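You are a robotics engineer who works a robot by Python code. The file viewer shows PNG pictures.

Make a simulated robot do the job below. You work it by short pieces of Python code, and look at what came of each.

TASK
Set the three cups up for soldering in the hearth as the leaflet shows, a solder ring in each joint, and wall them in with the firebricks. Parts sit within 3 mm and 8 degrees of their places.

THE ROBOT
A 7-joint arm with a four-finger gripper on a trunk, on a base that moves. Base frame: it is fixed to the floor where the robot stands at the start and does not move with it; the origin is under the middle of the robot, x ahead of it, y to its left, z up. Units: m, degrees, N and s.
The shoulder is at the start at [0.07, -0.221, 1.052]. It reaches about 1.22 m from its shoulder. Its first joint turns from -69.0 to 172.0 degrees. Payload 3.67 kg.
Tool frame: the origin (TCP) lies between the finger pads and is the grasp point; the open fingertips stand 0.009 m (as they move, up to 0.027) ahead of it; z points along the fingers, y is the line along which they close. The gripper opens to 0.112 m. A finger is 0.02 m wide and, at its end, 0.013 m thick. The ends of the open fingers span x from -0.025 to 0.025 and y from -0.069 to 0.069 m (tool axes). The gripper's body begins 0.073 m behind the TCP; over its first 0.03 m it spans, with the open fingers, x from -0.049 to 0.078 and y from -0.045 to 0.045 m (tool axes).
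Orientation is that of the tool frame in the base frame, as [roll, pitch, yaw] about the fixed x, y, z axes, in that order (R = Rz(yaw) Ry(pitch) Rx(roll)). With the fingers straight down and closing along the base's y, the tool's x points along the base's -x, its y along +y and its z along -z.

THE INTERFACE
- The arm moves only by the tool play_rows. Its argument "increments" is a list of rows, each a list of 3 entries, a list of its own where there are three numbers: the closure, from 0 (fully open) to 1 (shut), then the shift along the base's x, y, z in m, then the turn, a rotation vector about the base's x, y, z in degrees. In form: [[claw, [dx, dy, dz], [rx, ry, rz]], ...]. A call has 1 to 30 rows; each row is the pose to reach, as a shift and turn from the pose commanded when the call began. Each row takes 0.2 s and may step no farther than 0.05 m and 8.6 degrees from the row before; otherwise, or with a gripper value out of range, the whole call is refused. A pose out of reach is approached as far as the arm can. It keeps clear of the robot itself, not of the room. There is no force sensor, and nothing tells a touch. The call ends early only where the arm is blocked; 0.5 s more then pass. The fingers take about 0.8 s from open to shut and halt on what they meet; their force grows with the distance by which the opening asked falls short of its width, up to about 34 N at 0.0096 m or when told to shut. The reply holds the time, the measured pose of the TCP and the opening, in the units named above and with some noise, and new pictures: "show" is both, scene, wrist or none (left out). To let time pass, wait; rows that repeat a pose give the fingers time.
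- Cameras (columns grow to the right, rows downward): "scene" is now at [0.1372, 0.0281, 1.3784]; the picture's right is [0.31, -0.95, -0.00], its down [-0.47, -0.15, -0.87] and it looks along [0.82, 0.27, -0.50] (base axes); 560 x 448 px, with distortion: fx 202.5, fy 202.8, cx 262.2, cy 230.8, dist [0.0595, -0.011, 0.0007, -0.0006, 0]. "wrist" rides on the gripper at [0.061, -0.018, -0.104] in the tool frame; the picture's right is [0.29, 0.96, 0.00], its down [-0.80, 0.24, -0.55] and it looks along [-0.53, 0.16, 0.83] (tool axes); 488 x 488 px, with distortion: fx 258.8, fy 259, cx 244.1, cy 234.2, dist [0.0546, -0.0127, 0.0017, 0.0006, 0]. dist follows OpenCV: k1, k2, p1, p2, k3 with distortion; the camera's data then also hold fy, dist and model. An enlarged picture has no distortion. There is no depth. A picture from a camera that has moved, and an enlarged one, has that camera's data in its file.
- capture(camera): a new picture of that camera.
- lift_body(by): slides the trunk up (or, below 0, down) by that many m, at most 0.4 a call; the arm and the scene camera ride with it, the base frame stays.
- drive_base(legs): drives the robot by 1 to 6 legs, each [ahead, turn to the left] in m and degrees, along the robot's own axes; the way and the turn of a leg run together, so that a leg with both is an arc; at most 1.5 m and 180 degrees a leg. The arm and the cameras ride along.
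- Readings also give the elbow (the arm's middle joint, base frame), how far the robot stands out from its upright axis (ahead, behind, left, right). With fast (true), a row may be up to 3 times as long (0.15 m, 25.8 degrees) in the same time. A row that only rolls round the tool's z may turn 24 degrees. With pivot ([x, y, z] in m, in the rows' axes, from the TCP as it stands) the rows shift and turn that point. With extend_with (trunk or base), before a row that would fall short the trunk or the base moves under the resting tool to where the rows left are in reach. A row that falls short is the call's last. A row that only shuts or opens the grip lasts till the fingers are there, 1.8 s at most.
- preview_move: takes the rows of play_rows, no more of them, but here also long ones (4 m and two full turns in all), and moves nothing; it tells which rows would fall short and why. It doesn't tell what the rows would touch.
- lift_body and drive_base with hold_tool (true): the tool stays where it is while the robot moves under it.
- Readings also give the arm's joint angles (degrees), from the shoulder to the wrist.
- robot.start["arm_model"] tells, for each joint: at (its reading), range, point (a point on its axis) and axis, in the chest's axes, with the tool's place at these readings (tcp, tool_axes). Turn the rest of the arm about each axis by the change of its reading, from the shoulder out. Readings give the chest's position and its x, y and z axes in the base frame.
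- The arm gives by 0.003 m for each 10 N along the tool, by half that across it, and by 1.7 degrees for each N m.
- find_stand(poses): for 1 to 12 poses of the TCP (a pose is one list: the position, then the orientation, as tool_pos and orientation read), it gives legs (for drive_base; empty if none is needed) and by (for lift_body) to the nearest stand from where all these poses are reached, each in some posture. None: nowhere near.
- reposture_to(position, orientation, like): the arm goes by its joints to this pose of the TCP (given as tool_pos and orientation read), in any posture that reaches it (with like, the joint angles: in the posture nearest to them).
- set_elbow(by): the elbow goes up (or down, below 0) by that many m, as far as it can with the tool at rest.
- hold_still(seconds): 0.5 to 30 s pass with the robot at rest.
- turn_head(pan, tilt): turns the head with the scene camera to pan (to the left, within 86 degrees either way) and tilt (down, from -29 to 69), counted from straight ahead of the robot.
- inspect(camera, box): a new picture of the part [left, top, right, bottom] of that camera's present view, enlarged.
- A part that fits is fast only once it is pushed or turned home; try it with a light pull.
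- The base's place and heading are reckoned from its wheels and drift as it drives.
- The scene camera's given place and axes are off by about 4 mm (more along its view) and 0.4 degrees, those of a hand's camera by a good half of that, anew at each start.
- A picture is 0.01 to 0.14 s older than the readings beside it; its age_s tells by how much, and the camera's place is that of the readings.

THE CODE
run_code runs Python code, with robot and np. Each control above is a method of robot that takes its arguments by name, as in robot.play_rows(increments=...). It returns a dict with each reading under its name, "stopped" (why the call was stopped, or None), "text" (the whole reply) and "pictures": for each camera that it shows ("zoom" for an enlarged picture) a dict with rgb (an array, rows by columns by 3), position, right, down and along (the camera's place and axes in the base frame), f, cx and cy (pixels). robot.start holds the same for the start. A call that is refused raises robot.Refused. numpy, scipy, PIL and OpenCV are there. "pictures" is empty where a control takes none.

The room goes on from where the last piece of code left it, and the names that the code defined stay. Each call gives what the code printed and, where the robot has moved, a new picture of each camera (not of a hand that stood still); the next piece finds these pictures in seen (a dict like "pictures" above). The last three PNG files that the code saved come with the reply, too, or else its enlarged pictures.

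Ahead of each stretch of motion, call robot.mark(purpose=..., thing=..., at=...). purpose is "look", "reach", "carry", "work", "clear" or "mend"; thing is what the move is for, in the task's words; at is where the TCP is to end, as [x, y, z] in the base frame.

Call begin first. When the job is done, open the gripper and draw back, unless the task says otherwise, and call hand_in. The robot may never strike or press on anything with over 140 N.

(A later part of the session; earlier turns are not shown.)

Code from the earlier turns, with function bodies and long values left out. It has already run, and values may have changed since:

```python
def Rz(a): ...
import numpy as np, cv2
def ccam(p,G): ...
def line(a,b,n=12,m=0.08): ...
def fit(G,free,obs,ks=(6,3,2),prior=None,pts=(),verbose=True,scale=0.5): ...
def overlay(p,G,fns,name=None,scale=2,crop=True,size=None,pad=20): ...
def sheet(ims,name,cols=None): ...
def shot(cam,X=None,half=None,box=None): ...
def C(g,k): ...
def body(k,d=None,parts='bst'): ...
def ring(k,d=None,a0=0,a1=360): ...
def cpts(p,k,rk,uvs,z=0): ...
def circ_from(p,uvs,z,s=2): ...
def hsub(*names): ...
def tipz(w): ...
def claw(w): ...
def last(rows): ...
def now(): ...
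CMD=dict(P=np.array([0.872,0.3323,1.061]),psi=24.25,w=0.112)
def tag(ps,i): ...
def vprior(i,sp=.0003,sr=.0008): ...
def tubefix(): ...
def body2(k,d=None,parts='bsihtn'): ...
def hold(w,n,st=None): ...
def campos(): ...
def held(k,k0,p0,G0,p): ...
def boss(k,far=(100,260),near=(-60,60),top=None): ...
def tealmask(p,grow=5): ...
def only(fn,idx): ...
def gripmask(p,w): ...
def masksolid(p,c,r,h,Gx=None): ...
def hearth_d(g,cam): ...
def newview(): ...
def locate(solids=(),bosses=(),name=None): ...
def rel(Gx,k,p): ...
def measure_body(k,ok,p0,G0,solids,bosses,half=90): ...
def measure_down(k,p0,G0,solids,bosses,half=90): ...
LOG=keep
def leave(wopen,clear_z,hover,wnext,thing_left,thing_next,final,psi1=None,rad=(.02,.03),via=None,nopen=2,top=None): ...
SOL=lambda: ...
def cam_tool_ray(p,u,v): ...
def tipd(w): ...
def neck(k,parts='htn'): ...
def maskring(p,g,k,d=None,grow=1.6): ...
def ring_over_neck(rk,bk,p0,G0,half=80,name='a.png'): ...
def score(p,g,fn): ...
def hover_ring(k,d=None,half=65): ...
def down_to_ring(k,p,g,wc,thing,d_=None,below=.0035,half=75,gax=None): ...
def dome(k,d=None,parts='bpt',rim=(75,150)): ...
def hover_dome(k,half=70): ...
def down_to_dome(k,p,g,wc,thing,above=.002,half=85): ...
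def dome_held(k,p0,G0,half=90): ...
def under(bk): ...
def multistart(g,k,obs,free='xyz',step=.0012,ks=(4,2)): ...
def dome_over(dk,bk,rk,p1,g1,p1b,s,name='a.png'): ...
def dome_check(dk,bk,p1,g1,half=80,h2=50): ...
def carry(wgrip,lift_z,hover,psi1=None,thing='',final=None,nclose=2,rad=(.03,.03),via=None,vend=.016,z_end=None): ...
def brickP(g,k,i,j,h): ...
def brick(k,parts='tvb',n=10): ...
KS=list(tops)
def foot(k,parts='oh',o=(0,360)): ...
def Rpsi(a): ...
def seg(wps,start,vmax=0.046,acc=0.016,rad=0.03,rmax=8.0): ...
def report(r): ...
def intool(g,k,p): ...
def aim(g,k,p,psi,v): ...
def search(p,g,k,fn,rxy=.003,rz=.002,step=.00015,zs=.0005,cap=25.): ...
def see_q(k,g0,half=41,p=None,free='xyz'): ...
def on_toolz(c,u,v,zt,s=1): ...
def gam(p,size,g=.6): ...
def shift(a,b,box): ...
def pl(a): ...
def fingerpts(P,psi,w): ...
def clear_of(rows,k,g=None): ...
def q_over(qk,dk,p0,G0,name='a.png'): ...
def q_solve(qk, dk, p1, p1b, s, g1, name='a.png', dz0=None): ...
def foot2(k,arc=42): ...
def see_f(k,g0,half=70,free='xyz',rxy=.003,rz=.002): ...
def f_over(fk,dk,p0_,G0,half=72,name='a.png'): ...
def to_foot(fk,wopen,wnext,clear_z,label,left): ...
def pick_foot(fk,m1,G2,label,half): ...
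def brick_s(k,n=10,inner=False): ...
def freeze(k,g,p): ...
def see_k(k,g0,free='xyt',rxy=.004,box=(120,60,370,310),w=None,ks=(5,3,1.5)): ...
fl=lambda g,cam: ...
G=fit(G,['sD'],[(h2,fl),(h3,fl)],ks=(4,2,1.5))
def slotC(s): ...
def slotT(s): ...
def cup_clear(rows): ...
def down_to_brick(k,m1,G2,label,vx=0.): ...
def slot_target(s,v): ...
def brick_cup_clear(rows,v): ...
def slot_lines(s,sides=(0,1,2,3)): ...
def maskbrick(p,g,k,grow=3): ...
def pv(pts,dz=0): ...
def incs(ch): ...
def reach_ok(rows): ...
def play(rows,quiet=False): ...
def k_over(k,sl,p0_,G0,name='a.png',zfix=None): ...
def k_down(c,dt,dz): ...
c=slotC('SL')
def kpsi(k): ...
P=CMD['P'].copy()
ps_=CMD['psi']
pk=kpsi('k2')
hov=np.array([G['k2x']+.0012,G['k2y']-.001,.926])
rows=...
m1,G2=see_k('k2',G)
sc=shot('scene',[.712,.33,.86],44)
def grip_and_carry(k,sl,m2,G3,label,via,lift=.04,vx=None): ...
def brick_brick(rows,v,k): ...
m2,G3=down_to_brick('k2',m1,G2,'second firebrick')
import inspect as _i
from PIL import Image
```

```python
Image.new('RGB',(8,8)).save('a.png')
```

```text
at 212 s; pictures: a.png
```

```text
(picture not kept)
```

```python
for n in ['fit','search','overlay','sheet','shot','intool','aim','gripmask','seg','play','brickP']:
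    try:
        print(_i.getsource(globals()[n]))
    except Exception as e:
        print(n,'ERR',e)
Image.new('RGB',(8,8)).save('a.png')
```

```text
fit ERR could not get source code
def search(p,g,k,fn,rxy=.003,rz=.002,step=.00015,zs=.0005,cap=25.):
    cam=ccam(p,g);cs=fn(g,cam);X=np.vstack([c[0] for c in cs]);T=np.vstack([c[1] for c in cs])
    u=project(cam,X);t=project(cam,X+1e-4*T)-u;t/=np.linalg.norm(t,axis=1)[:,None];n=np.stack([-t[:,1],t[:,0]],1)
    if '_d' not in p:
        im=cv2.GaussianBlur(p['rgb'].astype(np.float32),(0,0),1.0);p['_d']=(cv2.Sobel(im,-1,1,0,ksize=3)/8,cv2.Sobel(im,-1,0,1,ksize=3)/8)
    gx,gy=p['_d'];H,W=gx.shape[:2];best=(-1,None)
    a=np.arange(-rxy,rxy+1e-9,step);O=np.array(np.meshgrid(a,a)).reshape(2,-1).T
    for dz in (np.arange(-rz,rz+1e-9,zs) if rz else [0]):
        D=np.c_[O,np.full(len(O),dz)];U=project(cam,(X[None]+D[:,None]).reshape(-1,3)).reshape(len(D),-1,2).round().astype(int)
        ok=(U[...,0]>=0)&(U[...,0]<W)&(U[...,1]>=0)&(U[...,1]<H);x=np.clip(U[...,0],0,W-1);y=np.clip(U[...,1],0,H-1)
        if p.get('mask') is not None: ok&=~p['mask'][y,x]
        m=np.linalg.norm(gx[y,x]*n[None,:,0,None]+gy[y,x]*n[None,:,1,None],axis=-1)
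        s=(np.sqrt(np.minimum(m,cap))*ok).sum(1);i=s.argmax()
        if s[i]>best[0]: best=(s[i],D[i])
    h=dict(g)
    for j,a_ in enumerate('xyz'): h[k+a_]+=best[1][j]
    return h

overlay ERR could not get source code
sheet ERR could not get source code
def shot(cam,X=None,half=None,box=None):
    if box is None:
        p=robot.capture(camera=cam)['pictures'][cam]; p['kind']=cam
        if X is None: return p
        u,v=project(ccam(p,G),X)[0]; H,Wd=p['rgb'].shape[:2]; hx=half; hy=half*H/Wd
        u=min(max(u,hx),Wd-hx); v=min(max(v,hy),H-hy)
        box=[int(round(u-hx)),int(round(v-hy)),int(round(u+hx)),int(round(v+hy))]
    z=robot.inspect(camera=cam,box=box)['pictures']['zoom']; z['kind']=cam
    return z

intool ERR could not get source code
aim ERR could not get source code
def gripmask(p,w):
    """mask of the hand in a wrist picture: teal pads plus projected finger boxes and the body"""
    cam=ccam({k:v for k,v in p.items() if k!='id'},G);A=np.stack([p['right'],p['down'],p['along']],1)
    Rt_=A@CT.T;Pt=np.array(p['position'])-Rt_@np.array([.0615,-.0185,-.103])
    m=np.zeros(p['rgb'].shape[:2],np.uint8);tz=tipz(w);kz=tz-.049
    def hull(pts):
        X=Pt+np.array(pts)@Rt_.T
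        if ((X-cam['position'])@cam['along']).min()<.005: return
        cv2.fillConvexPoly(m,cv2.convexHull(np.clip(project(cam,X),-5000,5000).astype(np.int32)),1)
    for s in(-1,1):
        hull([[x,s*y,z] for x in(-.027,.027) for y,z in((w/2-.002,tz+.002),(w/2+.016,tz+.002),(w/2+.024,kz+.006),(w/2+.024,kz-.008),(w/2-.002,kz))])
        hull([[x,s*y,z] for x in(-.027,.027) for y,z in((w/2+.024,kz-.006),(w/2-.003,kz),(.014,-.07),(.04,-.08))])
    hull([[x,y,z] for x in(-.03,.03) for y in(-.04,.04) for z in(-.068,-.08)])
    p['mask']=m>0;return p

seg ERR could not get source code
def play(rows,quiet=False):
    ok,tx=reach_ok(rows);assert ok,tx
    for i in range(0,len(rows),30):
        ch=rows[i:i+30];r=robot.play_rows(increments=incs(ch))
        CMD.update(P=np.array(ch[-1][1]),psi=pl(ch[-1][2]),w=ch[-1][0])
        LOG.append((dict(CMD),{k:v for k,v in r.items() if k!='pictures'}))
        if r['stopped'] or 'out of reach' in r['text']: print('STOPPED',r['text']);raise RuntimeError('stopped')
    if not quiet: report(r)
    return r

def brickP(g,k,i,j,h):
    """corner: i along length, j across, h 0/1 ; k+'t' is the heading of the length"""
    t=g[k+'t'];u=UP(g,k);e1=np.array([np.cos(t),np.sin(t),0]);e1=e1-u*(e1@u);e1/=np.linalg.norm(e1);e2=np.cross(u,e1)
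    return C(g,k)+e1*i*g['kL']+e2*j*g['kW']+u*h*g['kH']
at 212 s; pictures: a.png
```

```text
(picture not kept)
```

```python
def k_over(k,sl,p0_,G0,name='a.png',extra=(),rxy=.0045):
    pa=shot('wrist',box=[205,55,325,175]);pb=shot('wrist',box=[110,60,390,340]);w_=LOG[-1][1]['gripper_width']
    gripmask(pb,w_);pa.pop('mask',None);tealmask(pa,3)
    g={**G,**held(k,k,p0_,G0,pb)}
    c0=ccam(p0_,G0);c1=ccam(pb,G);A=np.stack([c1[a] for a in('right','down','along')],1)@np.stack([c0[a] for a in('right','down','along')],1).T
    e=A@np.array([np.cos(G0[k+'t']),np.sin(G0[k+'t']),0]);g[k+'t']=np.arctan2(e[1],e[0])
    freeze(k,g,pa);fb=brick_s(k,14)
    g=fit(g,[k+s_ for s_ in 'xyt'],[(pa,fb),(pb,fb)],ks=(5,3),verbose=0)
    g=fit(g,[k+s_ for s_ in 'xytab'],[(pa,fb),(pb,fb)],ks=(2.5,1.5))
    for p in(pa,pb): maskbrick(p,g,k,2)
    fs=[slot_lines(s) for s in (sl,)+tuple(extra)]
    g.update(ox=0,oy=0,oz=0,ot=0)
    def fo(g_,cam):
        c=slotC(sl);Rr=Rz(np.degrees(g_['ot']))
        return [((X-c)@Rr.T+c+C(g_,'o'),T@Rr.T) for f_ in fs for X,T in f_(G,cam)]
    g=search(pa,g,'o',fo,rxy=rxy,rz=0);g=fit(g,['ox','oy'],[(pa,fo)],ks=(4,2),verbose=0);g=fit(g,['ox','oy','ot'],[(pa,fo)],ks=(2,1.5))
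    d=slotC(sl)+C(g,'o')-C(g,k);dt=(slotT(sl)+g['ot']-g[k+'t']+np.pi/2)%np.pi-np.pi/2
    print('o',C(g,'o')*1e3,'slot floor - brick base (mm)',d*1e3,'turn deg %.2f'%np.degrees(dt),'base in tool',intool(g,k,pb)*1e3)
    Rt=Rpsi(CMD['psi']);de=Rt.T@d;print(' offset in tool axes: along %.2f across %.2f ; across at the near end %.2f'%(de[0]*1e3,de[1]*1e3,(de[1]-dt*.05)*1e3))
    sheet([overlay(pa,g,[fb,fo],size=700,crop=False),overlay(pb,g,[fb,fo],size=700,crop=False)],name)
    Image.fromarray(pa['rgb']).resize((800,800),Image.BICUBIC).save('b.png')
    return pb,g,d,dt
p1,g1,d,dt=k_over('k2','B3',m2,G3,extra=('B2',))
```

```text
k2x=783.79(0.10) k2y=155.07(0.04) k2t=1548.67(2.83) k2a=-1.22(0.95) k2b=-8.56(1.21)
  median px, n: [(0.16, 40), (0.3, 43)]
ox=1.50(0.09) oy=-1.34(0.05) ot=-3.08(2.26)
  median px, n: [(0.28, 30)]
o [ 1.5019 -1.3392  0.    ] slot floor - brick base (mm) [ -1.1097  -0.8943 -19.582 ] turn deg -0.16 base in tool [-0.0251  0.1731 80.3638]
 offset in tool axes: along -0.92 across -1.09 ; across at the near end -0.95
at 212 s; pictures: a.png, b.png
```

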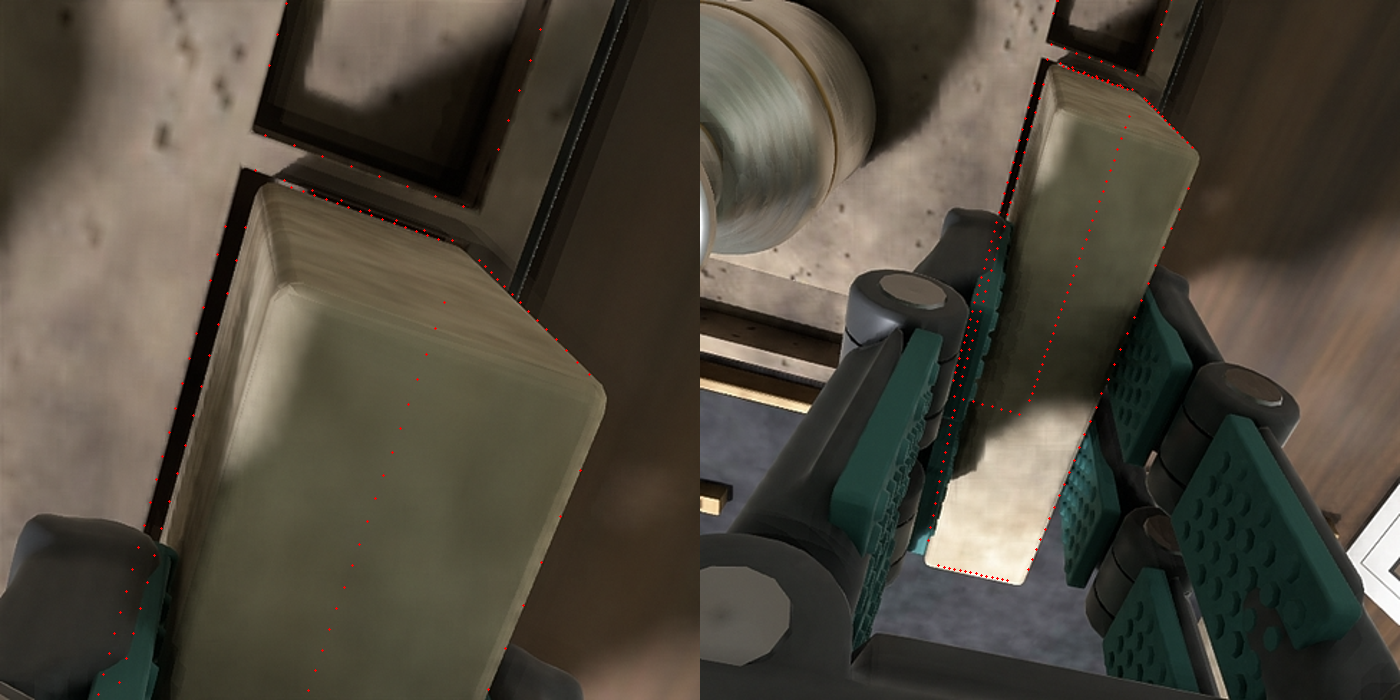

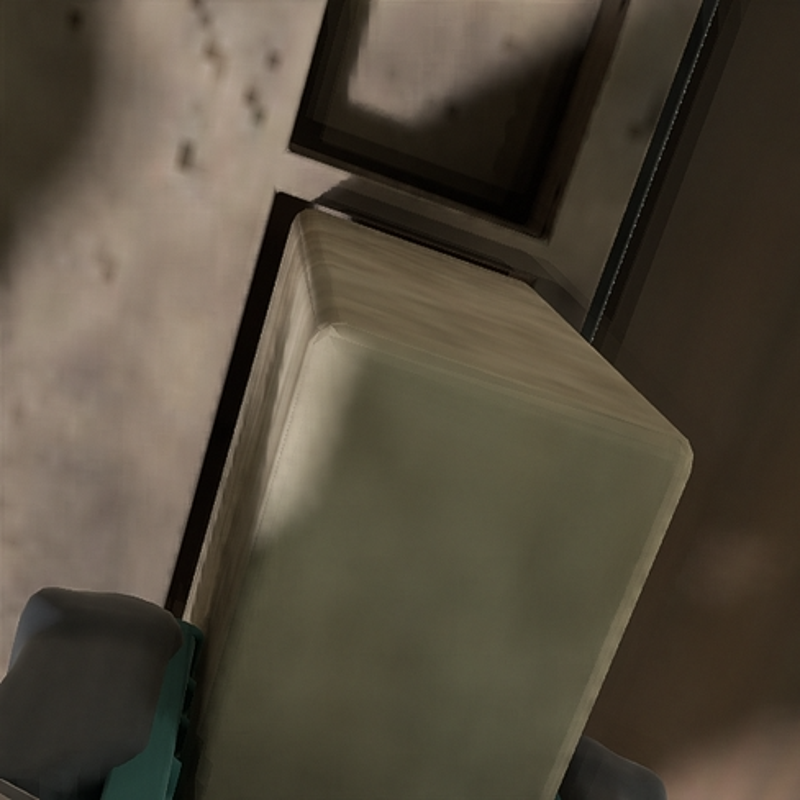

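```python
P=CMD['P'].copy()
robot.mark(purpose='carry',thing='firebrick into the right back slot',at=[float(P[0]-.0009),float(P[1]-.0007),float(P[2]-.0203)])
r=k_down([-.0009,-.0007],0.,-.0203)
pa=shot('wrist',box=[205,55,325,175]);pb=shot('wrist',box=[110,60,390,340])
sheet([Image.fromarray(pa['rgb']).resize((700,700),Image.BICUBIC),Image.fromarray(pb['rgb']).resize((700,700),Image.BICUBIC)],'a.png')
```

```text
t 213.3 cmd [0.7821 0.1546 0.8828] psi [-91.2506   0.       0.    ] | read-cmd mm [-0.3  1.1  5. ] deg [0.   0.   0.15] | width 0.0241 asked 0.0140 | q [150.6, -6.9, -32.9, 129.6, 38.9, -34.3, 54.8]
at 213 s; pictures: scene, wrist, a.png
```

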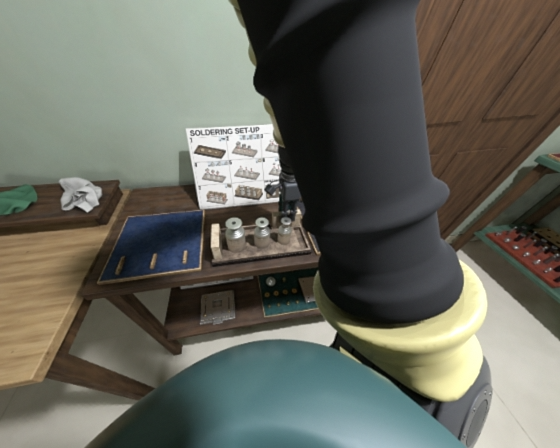

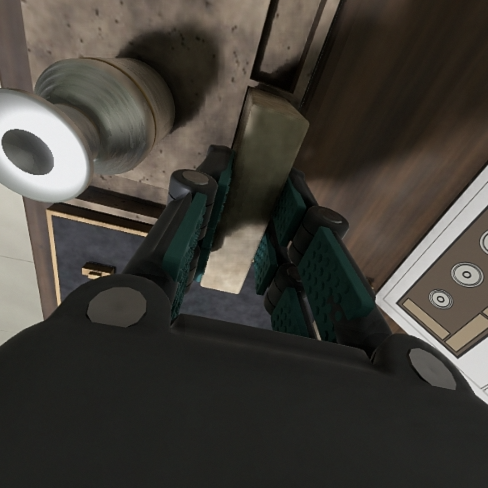

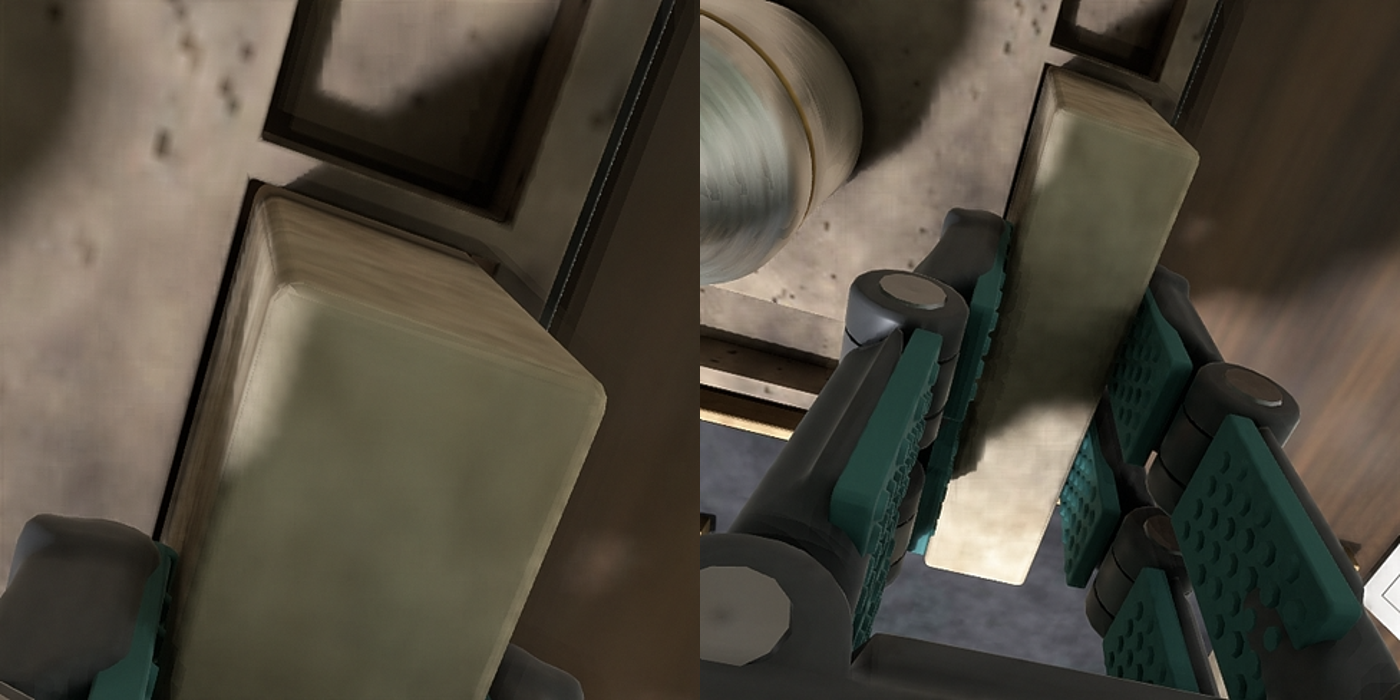

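```python
for c,r_ in LOG[-14:]:
    print(np.round(c['P'],4),np.round(c['psi'],2),round(float(c['w']),4),'read-cmd',np.round((np.array(r_['tool_pos'])-c['P'])*1e3,1),round(r_['gripper_width'],4),round(r_['time'],1) if 'time' in r_ else '')
print(LOG[-1][1]['text'])
s1=shot('scene',box=[255,195,325,251]);s2=shot('scene',box=[200,190,320,286])
sheet([Image.fromarray(s1['rgb']).resize((840,672),Image.BICUBIC),Image.fromarray(s2['rgb']).resize((840,672),Image.BICUBIC)],'a.png')
```

```text
[ 0.6722 -0.1099  0.872 ] [-1.  0.  0.] 0.044 read-cmd [-1.2 -0.2  0.6] 0.044 
[ 0.6729 -0.1101  0.847 ] [-1.  0.  0.] 0.044 read-cmd [-0.8 -0.   0. ] 0.044 
[0.7126 0.1782 0.9399] [-1.  0.  0.] 0.025 read-cmd [-1.3  1.4  0.5] 0.0294 
[0.7131 0.1778 0.9281] [-1.  0.  0.] 0.025 read-cmd [-1.3  0.4  0.8] 0.0294 
[ 0.7258 -0.0088  0.926 ] [-0.23  0.    0.  ] 0.04 read-cmd [-1.2  1.6  1.3] 0.0396 
[ 0.7261 -0.0086  0.8879] [0.77 0.   0.  ] 0.04 read-cmd [-0.9 -0.4  0.3] 0.0396 
[ 0.7261 -0.0086  0.8879] [0.77 0.   0.  ] 0.014 read-cmd [-1.8  0.4  0.4] 0.0241 
[0.7228 0.4039 0.9031] [-1.25  0.    0.  ] 0.014 read-cmd [   1.9 -184.8  123.2] 0.0241 
[0.7228 0.4039 0.9031] [-1.25  0.    0.  ] 0.014 read-cmd [-0.3  0.7  0.1] 0.0241 
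[0.7226 0.4041 0.8828] [-1.15  0.    0.  ] 0.014 read-cmd [-0.   2.3  1.8] 0.0241 
[0.8058 0.0238 0.926 ] [-83.03   0.     0.  ] 0.04 read-cmd [0.3 1.4 1.2] 0.0395 
[0.8033 0.0229 0.8896] [-83.03   0.     0.  ] 0.04 read-cmd [-0.2  0.6  0.6] 0.0395 
[0.783  0.1553 0.9031] [-91.25   0.     0.  ] 0.014 read-cmd [-0.8  0.9  1.2] 0.0241 
[0.7821 0.1546 0.8828] [-91.25   0.     0.  ] 0.014 read-cmd [-0.3  1.1  5. ] 0.0241 
time_s: 213.3
tool_pos: [0.7818, 0.1557, 0.8878]
orientation: [-180.0, 0.0, 88.9]
gripper_width: 0.0241
joint angles: [150.6, -6.9, -32.9, 129.6, 38.9, -34.3, 54.8]
elbow: [0.5306, 0.3119, 1.4872]
joints allow a turn about the tool's z of: [40.0, -330.0]
trunk travel left (down, up): [-0.5, 0.34]
robot x, y, heading: [0.1426, 0.3299, 24.1]
stands out: [0.581, 0.28, 0.3, 0.494]
chest position: [0.1386, 0.3297, 1.0521]
chest axes: [[0.9119, 0.4105, -0.0001], [-0.4105, 0.9119, 0.0001], [0.0002, -0.0001, 1.0]]
head pan, tilt: [-34.0, 46.0]
at 213 s; pictures: a.png
```

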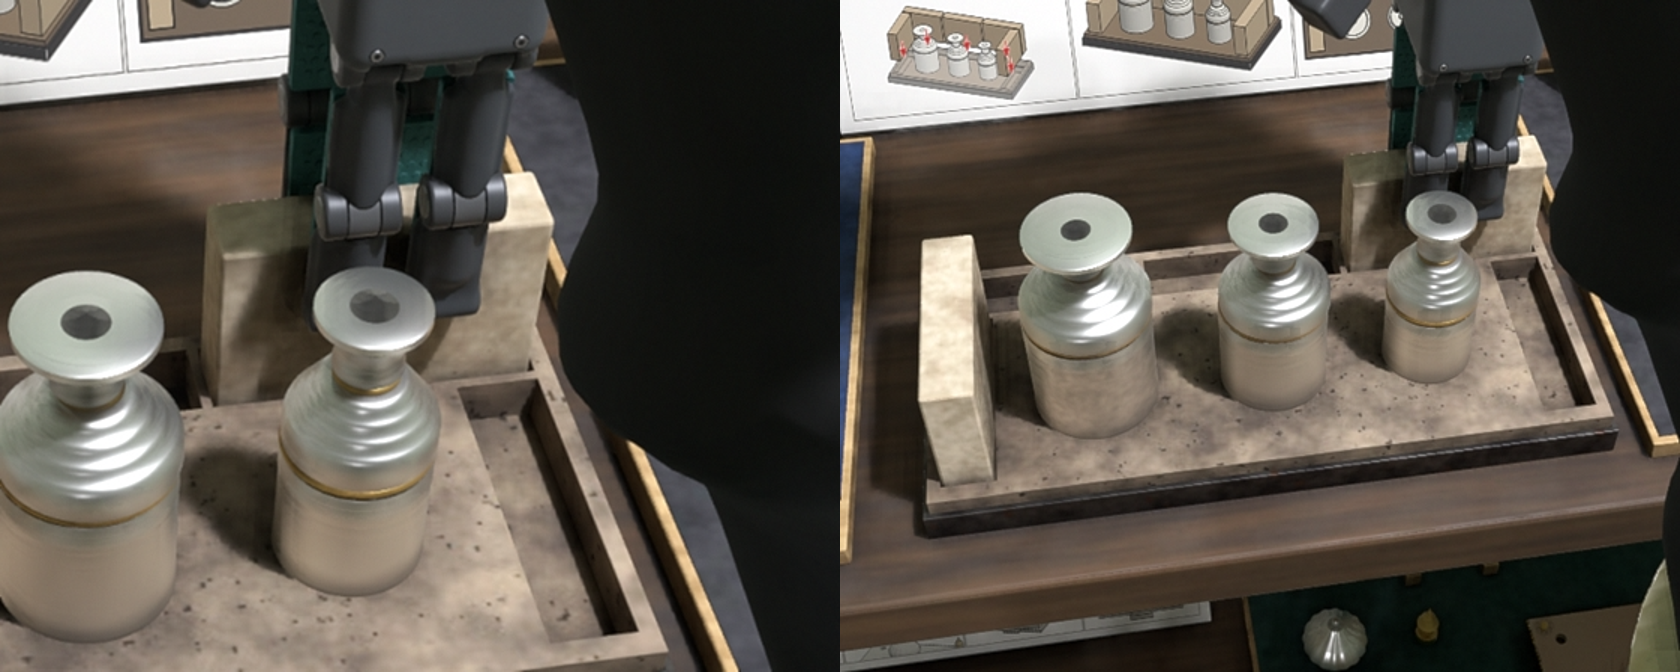

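```python
def brick_top(k,sides=(0,1,2,3),n=14):
    def fn(g,cam):
        cs=[(-1,-1),(1,-1),(1,1),(-1,1)];T=[brickP(g,k,i,j,1) for i,j in cs]
        return [line(T[a],T[(a+1)%4],n*2 if a%2==0 else n//2,.06 if a%2==0 else .2) for a in sides]
    return fn
g=dict(G)
c=slotC('B3');g.update(k2x=c[0],k2y=c[1],k2z=c[2],k2t=slotT('B3'),k2a=0,k2b=0)
sA=shot('scene',box=[262,200,318,245]);sB=shot('scene',box=[196,212,252,257])
ims=[overlay(sA,g,[brick_top('k2'),hearth_d],size=800,crop=False),overlay(sB,g,[brick_top('k3'),hearth_d],size=800,crop=False)]
sheet(ims,'a.png')
```

```text
at 213 s; pictures: a.png
```

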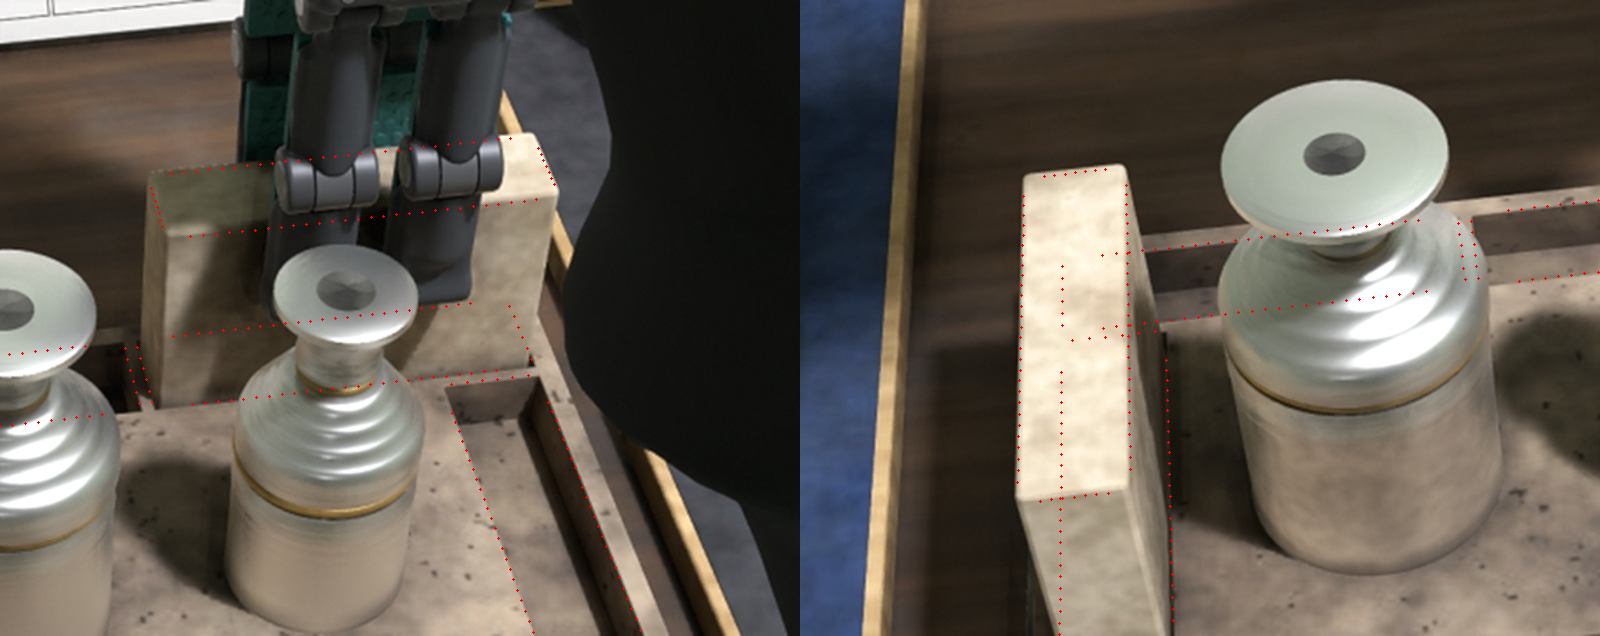

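```python
w0=shot('wrist');s0=shot('scene')
z1=shot('wrist',box=[340,200,488,400])
Image.fromarray(z1['rgb']).resize((740,1000),Image.BICUBIC).save('a.png')
print(z1['rgb'].shape,z1['f'],z1['cx'],z1['cy'])
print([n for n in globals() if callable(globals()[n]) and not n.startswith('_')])
```

```text
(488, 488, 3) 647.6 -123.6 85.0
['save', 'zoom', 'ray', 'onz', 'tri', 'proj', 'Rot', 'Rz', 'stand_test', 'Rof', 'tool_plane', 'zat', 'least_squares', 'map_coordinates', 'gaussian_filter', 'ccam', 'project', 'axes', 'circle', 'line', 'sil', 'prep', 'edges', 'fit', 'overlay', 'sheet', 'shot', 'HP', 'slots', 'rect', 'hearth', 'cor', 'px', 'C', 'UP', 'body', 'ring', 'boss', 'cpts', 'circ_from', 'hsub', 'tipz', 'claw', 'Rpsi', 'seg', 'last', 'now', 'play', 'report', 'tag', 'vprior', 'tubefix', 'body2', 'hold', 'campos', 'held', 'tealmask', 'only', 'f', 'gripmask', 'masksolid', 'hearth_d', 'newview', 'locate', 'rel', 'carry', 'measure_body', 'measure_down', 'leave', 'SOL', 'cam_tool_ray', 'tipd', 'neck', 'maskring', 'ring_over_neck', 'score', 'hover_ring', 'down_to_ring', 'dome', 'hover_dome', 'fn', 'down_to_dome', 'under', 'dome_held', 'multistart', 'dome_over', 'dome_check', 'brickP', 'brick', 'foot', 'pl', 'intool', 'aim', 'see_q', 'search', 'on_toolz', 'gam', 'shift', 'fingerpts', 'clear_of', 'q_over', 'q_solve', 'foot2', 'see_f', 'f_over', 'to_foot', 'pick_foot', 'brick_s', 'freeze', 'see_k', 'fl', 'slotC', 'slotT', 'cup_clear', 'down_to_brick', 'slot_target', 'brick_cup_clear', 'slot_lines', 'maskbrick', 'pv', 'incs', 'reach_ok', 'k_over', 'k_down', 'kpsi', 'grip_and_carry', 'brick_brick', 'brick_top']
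at 213 s; pictures: a.png
```

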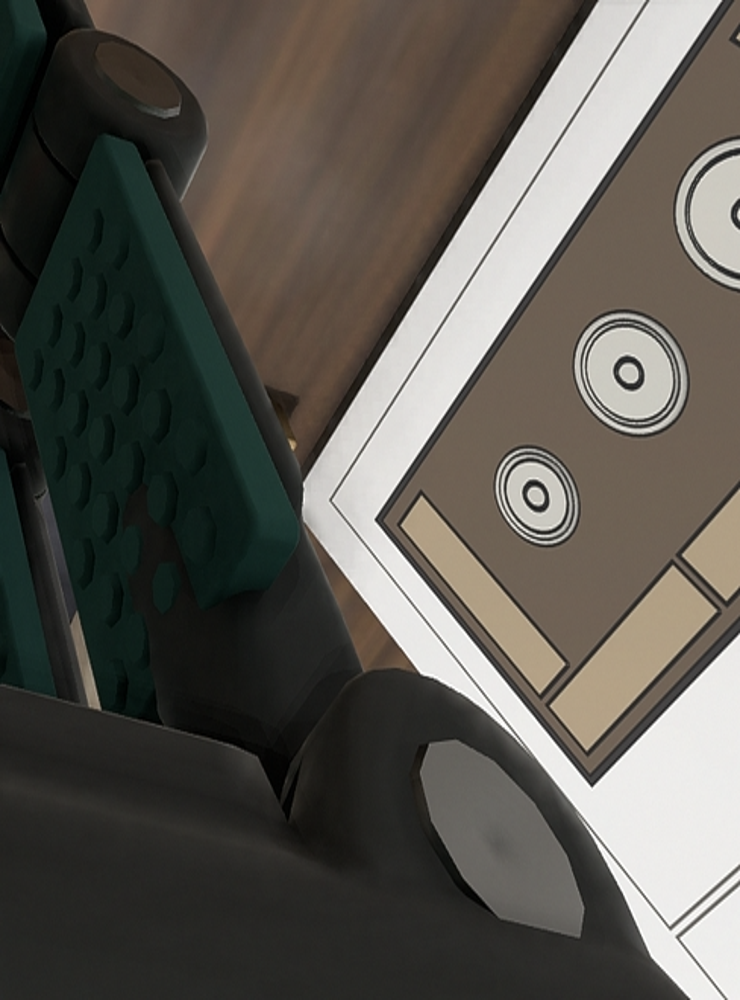

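```python
cam=ccam(z1,G)
def rr(u,v):
    u=u*488/740;v=v*488/1000
    d=np.array(cam['right'])*(u-z1['cx'])/z1['f']+np.array(cam['down'])*(v-z1['cy'])/z1['f']+np.array(cam['along']);return d/np.linalg.norm(d)
o=np.array(cam['position'])
def onZ(u,v,z): d=rr(u,v);return o+d*(z-o[2])/d[2]
for zt in (.803,.808):
    A=onZ(605,0,zt);B=onZ(297,502,zt);print(zt,A,B)
    e=(A-B)/np.linalg.norm(A-B)
    for uv in[(420,675),(690,1000)]:
        d=rr(*uv);t=((B-o)@e)/(d@e);print('  side',o+d*t)
Image.new('RGB',(8,8)).save('a.png')
```

```text
0.803 [0.9487 0.1723 0.803 ] [0.9468 0.055  0.803 ]
  side [0.964  0.0547 0.8397]
  side [0.9993 0.0542 0.89  ]
0.808 [0.9437 0.1735 0.808 ] [0.9418 0.0593 0.808 ]
  side [0.9586 0.0591 0.8437]
  side [0.993  0.0585 0.8927]
at 213 s; pictures: a.png
```

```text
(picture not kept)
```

```python
c=slotC('B3');G.update(k2x=c[0],k2y=c[1],k2z=c[2],k2t=slotT('B3'),k2a=0,k2b=0)
P,ps=CMD['P'].copy(),pl(CMD['psi'])
k='k1';pk=kpsi(k);print(pk)
hov=np.array([G[k+'x']+.0005,G[k+'y']-.001,.926])
P1=P+[0,0,.004]
robot.mark(purpose='reach',thing='next firebrick (for the middle back slot)',at=[float(x) for x in hov])
rows=[(.030,P1,ps),(.030,P1,ps)]+seg([(P1+[0,0,.008],ps,.030,.012),(P1+[0,0,.03],ps,.030,.02),(np.r_[P1[:2]+[.004,-.004],.945],ps,.032),(np.r_[hov[:2],.95],pk,.040),(hov+[0,0,.006],pk,.040,.02),(hov,pk,.040,.008)],(P1,ps,.030),rad=[.002,.004,.02,.018,.002])
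print(len(rows),cup_clear(rows),[clear_of(rows[6:],o) for o in KS])
for r_ in rows: print(round(r_[0],4),np.round(r_[1],4),np.round(r_[2],1))
print(reach_ok(rows)[0])
Image.new('RGB',(8,8)).save('a.png')
```

```text
(np.float64(-86.39413667054156), 0, 0)
12 19.4 [np.float64(17.6), np.float64(45.4), np.float64(285.9), np.float64(52.1), np.float64(146.1)]
0.03 [0.7821 0.1546 0.8868] [-91.3   0.    0. ]
0.03 [0.7821 0.1546 0.8868] [-91.3   0.    0. ]
0.03 [0.7821 0.1546 0.894 ] [-91.3   0.    0. ]
0.03 [0.7821 0.1546 0.9118] [-91.3   0.    0. ]
0.032 [0.7856 0.1509 0.9368] [-91.2   0.    0. ]
0.04 [0.8087 0.1217 0.9459] [-90.4   0.    0. ]
0.04 [0.8359 0.0871 0.947 ] [-89.3   0.    0. ]
0.04 [0.8631 0.0524 0.948 ] [-88.3   0.    0. ]
0.04 [0.8899 0.0182 0.9491] [-87.3   0.    0. ]
0.04 [ 0.9099 -0.0073  0.9479] [-86.5   0.    0. ]
0.04 [ 0.9131 -0.0113  0.9321] [-86.4   0.    0. ]
0.04 [ 0.9131 -0.0113  0.926 ] [-86.4   0.    0. ]
True
at 213 s; pictures: scene, wrist, a.png
```

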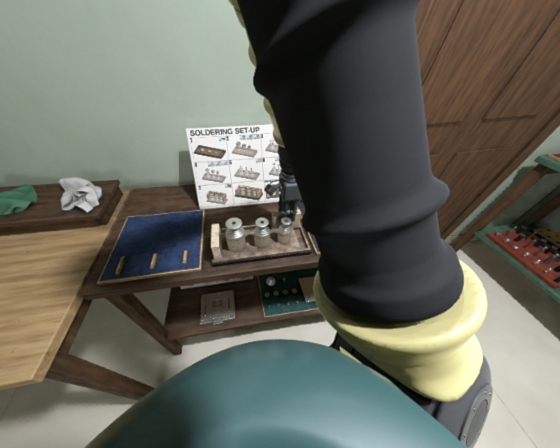

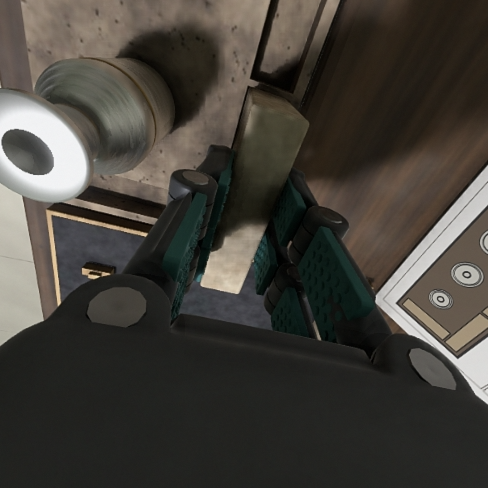

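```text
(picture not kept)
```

```python
rows[0]=(.014,P1,ps)
r=play(rows)
m1,G2=see_k(k,G)
sA=shot('scene',box=[262,200,318,245])
sheet([overlay(m1,G2,[brick_s(k)],size=700,crop=False),overlay(sA,G,[brick_top('k2'),hearth_d],size=800,crop=False)],'a.png')
```

```text
t 216.3 cmd [ 0.9131 -0.0113  0.926 ] psi [-86.3941   0.       0.    ] | read-cmd mm [-0.4  0.1  0. ] deg [-0.01  0.2   0.09] | width 0.0398 asked 0.0400 | q [145.4, 7.1, -45.5, 107.6, 27.5, -46.1, 48.3]
k1x=912.56(0.07) k1y=-12.70(0.09) k1t=1624.91(2.41)
  median px, n: [(0.36, 64)]
base in tool [ -0.3281  -2.7241 115.9281] yaw to tool deg 0.51 score 37.33610051275731
at 216 s; pictures: scene, wrist, a.png
```

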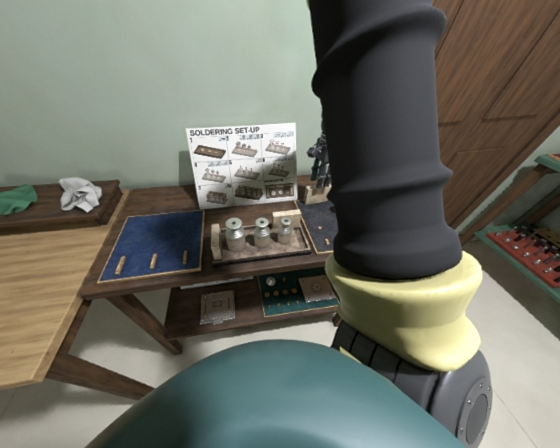

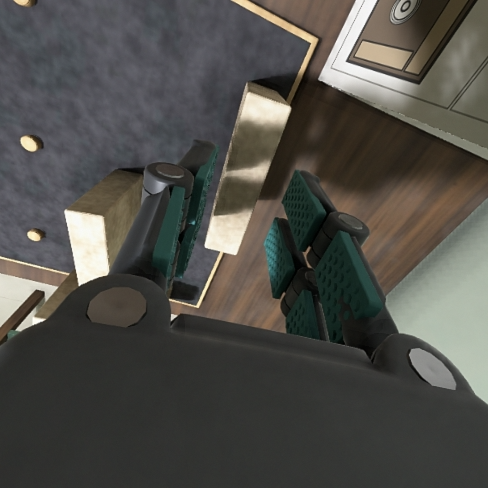

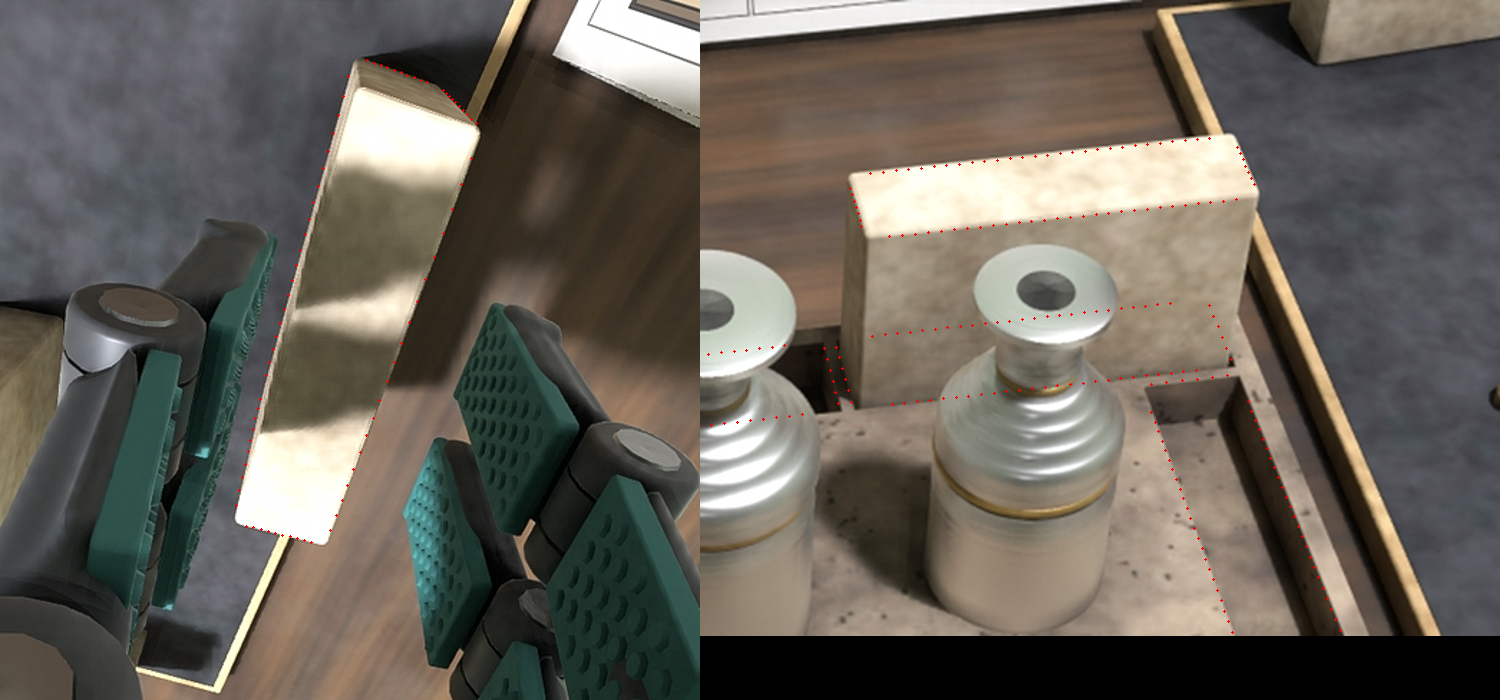

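```python
def down_to_brick(k,m1,G2,label,vx=0.):
    psi=(np.degrees(G2[k+'t'])+.2,0,0) if abs(G2[k+'t'])<.8 else (np.degrees(G2[k+'t'])-180+.2,0,0)
    v=np.array([vx,0,.079]);t=aim(G2,k,m1,psi,v);w=CMD['w'];print(t);t[2]=.8881
    robot.mark(purpose='reach',thing=label,at=[float(x) for x in t])
    play(seg([(t+[0,0,.015],psi,w,.016),(t,psi,w,.012)],now(),rad=.003,acc=.012))
    m2,G3=see_k(k,G2,box=(110,60,390,340),rxy=.003);e=intool(G3,k,m2)-v;print(e*1e3)
    assert abs(e[1])<.002 and abs(e[0])<.003
    return m2,G3
m2,G3=down_to_brick(k,m1,G2,'firebrick for the middle back slot')
sheet([overlay(m2,G3,[brick_s(k)],size=700,crop=False)],'a.png')
```

```text
[ 0.9104 -0.0118  0.8891]
t 217.5 cmd [ 0.9104 -0.0118  0.8881] psi [-86.6993   0.       0.    ] | read-cmd mm [-0.8  1.2  1.2] deg [-0.01  0.2   0.4 ] | width 0.0398 asked 0.0400 | q [143.5, 8.9, -43.9, 108.7, 28.5, -42.1, 47.4]
k1x=910.82(0.08) k1y=-12.48(0.09) k1t=1625.85(2.45)
  median px, n: [(0.37, 45)]
base in tool [-0.2177  0.9708 78.7278] yaw to tool deg 0.15 score 24.863900365452555
[-0.2177  0.9708 -0.2722]
at 217 s; pictures: scene, wrist, a.png
```

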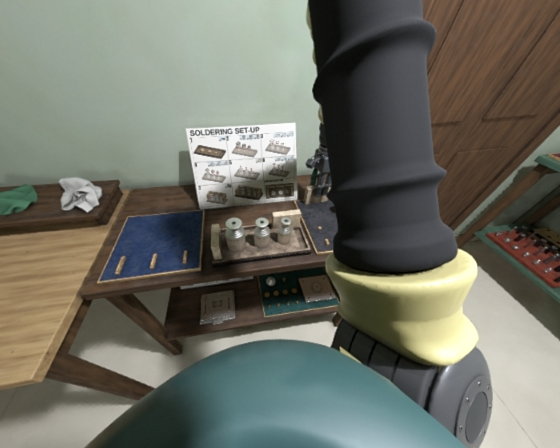

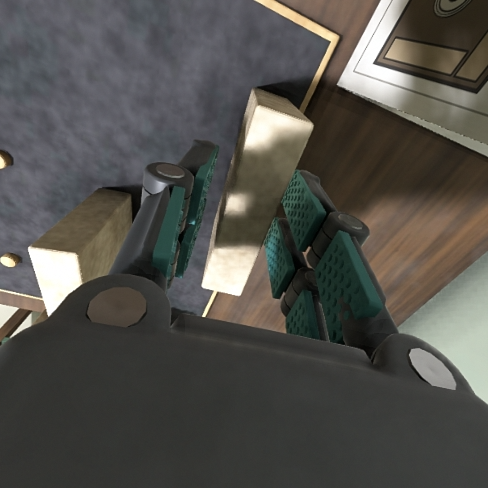

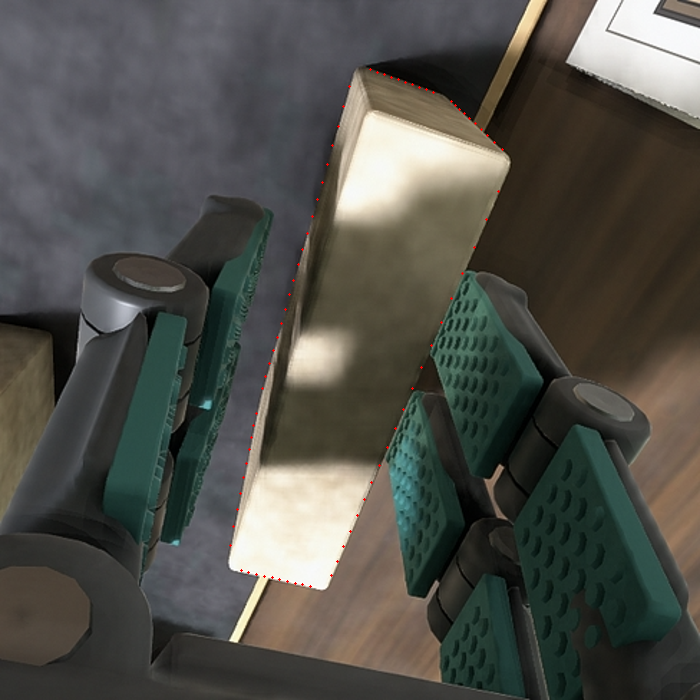

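```python
r=grip_and_carry(k,'B2',m2,G3,'firebrick to the middle back slot',via=lambda hv:[np.array([.865,hv[1]-.04,.945]),np.array([hv[0]+.035,hv[1]+.004,.945]),np.array([hv[0]+.002,hv[1]+.002,.94])],lift=.04)
p1,g1,d,dt=k_over(k,'B2',m2,G3,extra=('B1',))
```

```text
16 finger-cup 22.0 brick-cup 38.1 brick-brick [5.5, 79.8, 60.9, 122.7] finger-brick [np.float64(29.8), np.float64(106.8), np.float64(50.1), np.float64(143.7)]
t 221.3 cmd [0.7853 0.26   0.9031] psi [-91.2506   0.       0.    ] | read-cmd mm [0.8 0.7 1.6] deg [-0.1   0.1  -0.05] | width 0.0242 asked 0.0140 | q [153.2, -12.8, -22.6, 127.6, 36.4, -36.9, 69.4]
k1x=784.13(0.16) k1y=259.80(0.03) k1t=1584.53(5.66) k1a=-514.09(2.02) k1b=212.91(2.88)
  median px, n: [(0.16, 29), (0.18, 30)]
ox=0.03(1.08) oy=-3.23(0.26) ot=-11.03(16.40)
  median px, n: [(0.14, 9)]
o [ 0.0343 -3.2302  0.    ] slot floor - brick base (mm) [ -0.6294  -2.4023 -20.4197] turn deg -2.67 base in tool [ 0.3746 -1.5892 78.6248]
 offset in tool axes: along -2.42 across -0.58 ; across at the near end 1.75
at 221 s; pictures: scene, wrist, a.png, b.png
```

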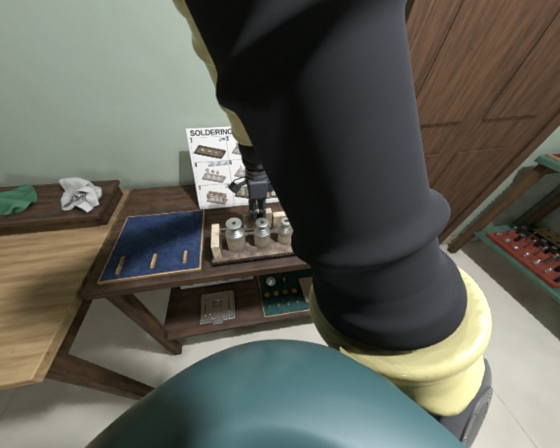

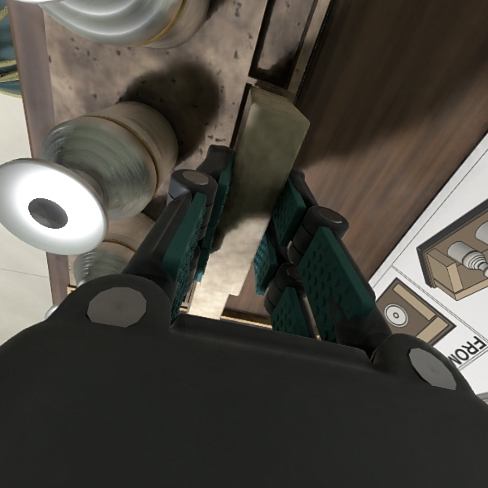

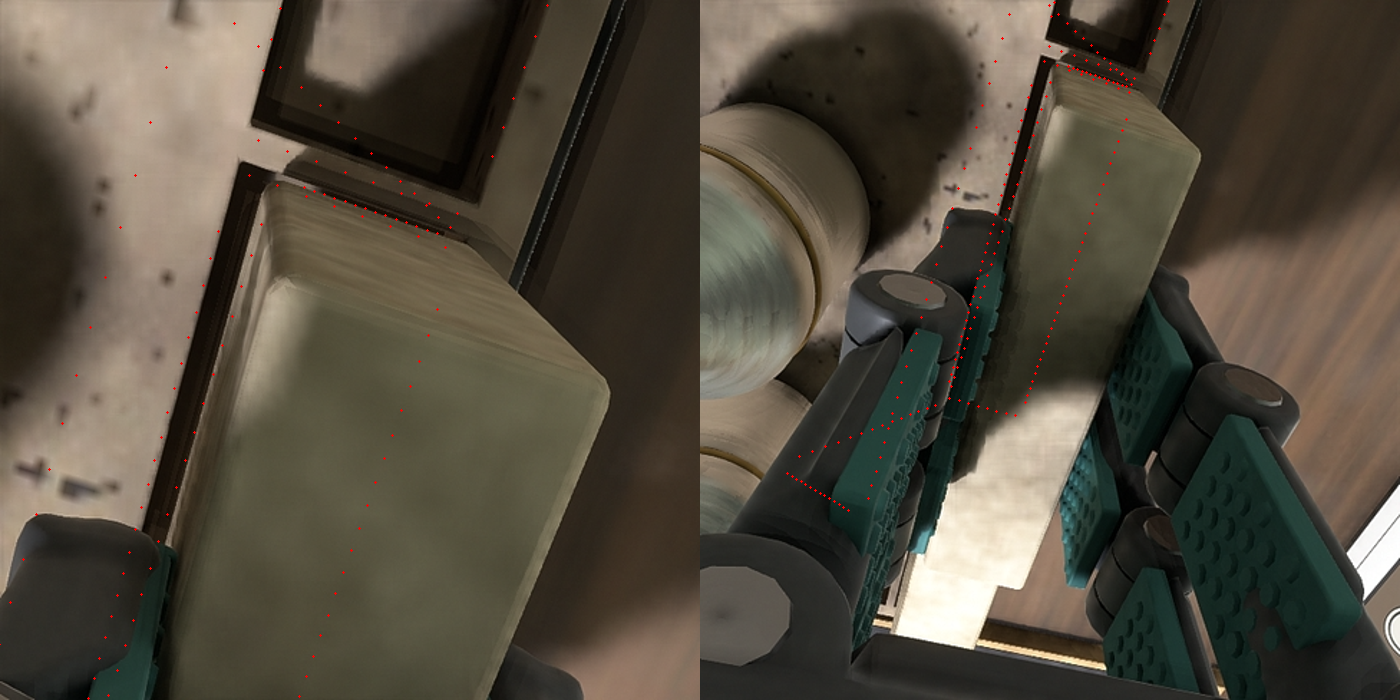

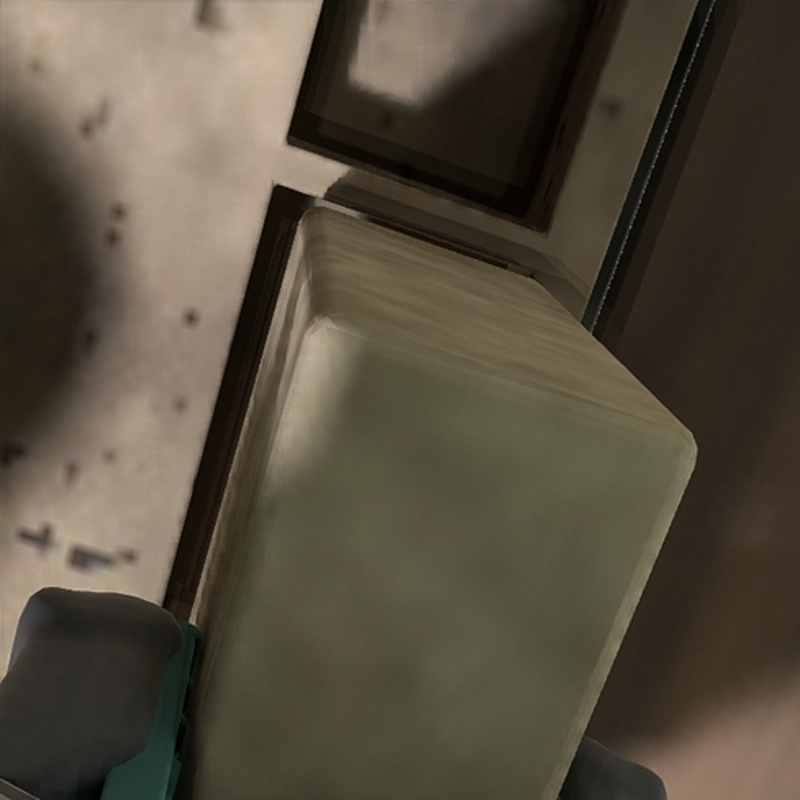

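```python
print(held(k,k,m2,G3,p1))
def k_over(k,sl,p0_,G0,name='a.png',extra=(),rxy=.0035,tilt=True):
    pa=shot('wrist',box=[205,55,325,175]);pb=shot('wrist',box=[110,60,390,340]);w_=LOG[-1][1]['gripper_width']
    gripmask(pb,w_);pa.pop('mask',None);tealmask(pa,3)
    g={**G,**held(k,k,p0_,G0,pb)};g[k+'a']=0.;g[k+'b']=0.
    Rt=Rpsi(CMD['psi']);v=intool(g,k,pb);sh=-Rt[:,1]*(v[1]-.0002);g[k+'x']+=sh[0];g[k+'y']+=sh[1]
    c0=ccam(p0_,G0);c1=ccam(pb,G);A=np.stack([c1[a] for a in('right','down','along')],1)@np.stack([c0[a] for a in('right','down','along')],1).T
    e=A@np.array([np.cos(G0[k+'t']),np.sin(G0[k+'t']),0]);g[k+'t']=np.arctan2(e[1],e[0])
    freeze(k,g,pa);fb=brick_s(k,14)
    g=fit(g,[k+s_ for s_ in 'xy'],[(pa,fb),(pb,fb)],ks=(4,3),verbose=0)
    g=fit(g,[k+s_ for s_ in 'xyt'],[(pa,fb),(pb,fb)],ks=(3,2))
    if tilt: g=fit(g,[k+s_ for s_ in 'xytab'],[(pa,fb),(pb,fb)],ks=(2.,1.5))
    for p in(pa,pb): maskbrick(p,g,k,2)
    fs=[slot_lines(s) for s in (sl,)+tuple(extra)]
    g.update(ox=0,oy=0,oz=0,ot=0)
    def fo(g_,cam):
        c=slotC(sl);Rr=Rz(np.degrees(g_['ot']))
        return [((X-c)@Rr.T+c+C(g_,'o'),T@Rr.T) for f_ in fs for X,T in f_(G,cam)]
    g=search(pa,g,'o',fo,rxy=rxy,rz=0);g=fit(g,['ox','oy'],[(pa,fo)],ks=(4,2),verbose=0);g=fit(g,['ox','oy','ot'],[(pa,fo)],ks=(2,1.5))
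    d=slotC(sl)+C(g,'o')-C(g,k);dt=(slotT(sl)+g['ot']-g[k+'t']+np.pi/2)%np.pi-np.pi/2
    print('o',C(g,'o')*1e3,'slot floor - brick base (mm)',d*1e3,'turn deg %.2f'%np.degrees(dt),'base in tool',intool(g,k,pb)*1e3)
    de=Rt.T@d;print(' offset in tool axes: along %.2f across %.2f ; across at the near end %.2f'%(de[0]*1e3,de[1]*1e3,(de[1]-dt*.05)*1e3))
    sheet([overlay(pa,g,[fb,fo],size=700,crop=False),overlay(pb,g,[fb,fo],size=700,crop=False)],name)
    return pb,g,d,dt
p1,g1,d,dt=k_over(k,'B2',m2,G3,extra=('B1',))
```

```text
{'k1x': np.float64(0.7868881804055413), 'k1y': np.float64(0.258917486020492), 'k1z': np.float64(0.8253024566821011), 'k1a': np.float64(-0.003047997263088129), 'k1b': np.float64(0.0007484539508301109)}
k1x=786.25(0.12) k1y=258.94(0.04) k1t=1549.64(4.09)
  median px, n: [(0.35, 37), (0.39, 37)]
k1x=786.29(0.16) k1y=259.10(0.11) k1t=1551.88(4.18) k1a=12.69(66.99) k1b=-9.31(29.97)
  median px, n: [(0.11, 30), (0.31, 32)]
ox=0.78(0.09) oy=-2.01(0.04) ot=-0.29(1.85)
  median px, n: [(0.22, 36)]
o [ 0.7754 -2.0142  0.    ] slot floor - brick base (mm) [ -2.0492  -0.4832 -20.4197] turn deg -0.18 base in tool [-0.2811  0.5865 78.6248]
 offset in tool axes: along -0.53 across -2.04 ; across at the near end -1.88
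at 221 s; pictures: a.png
```

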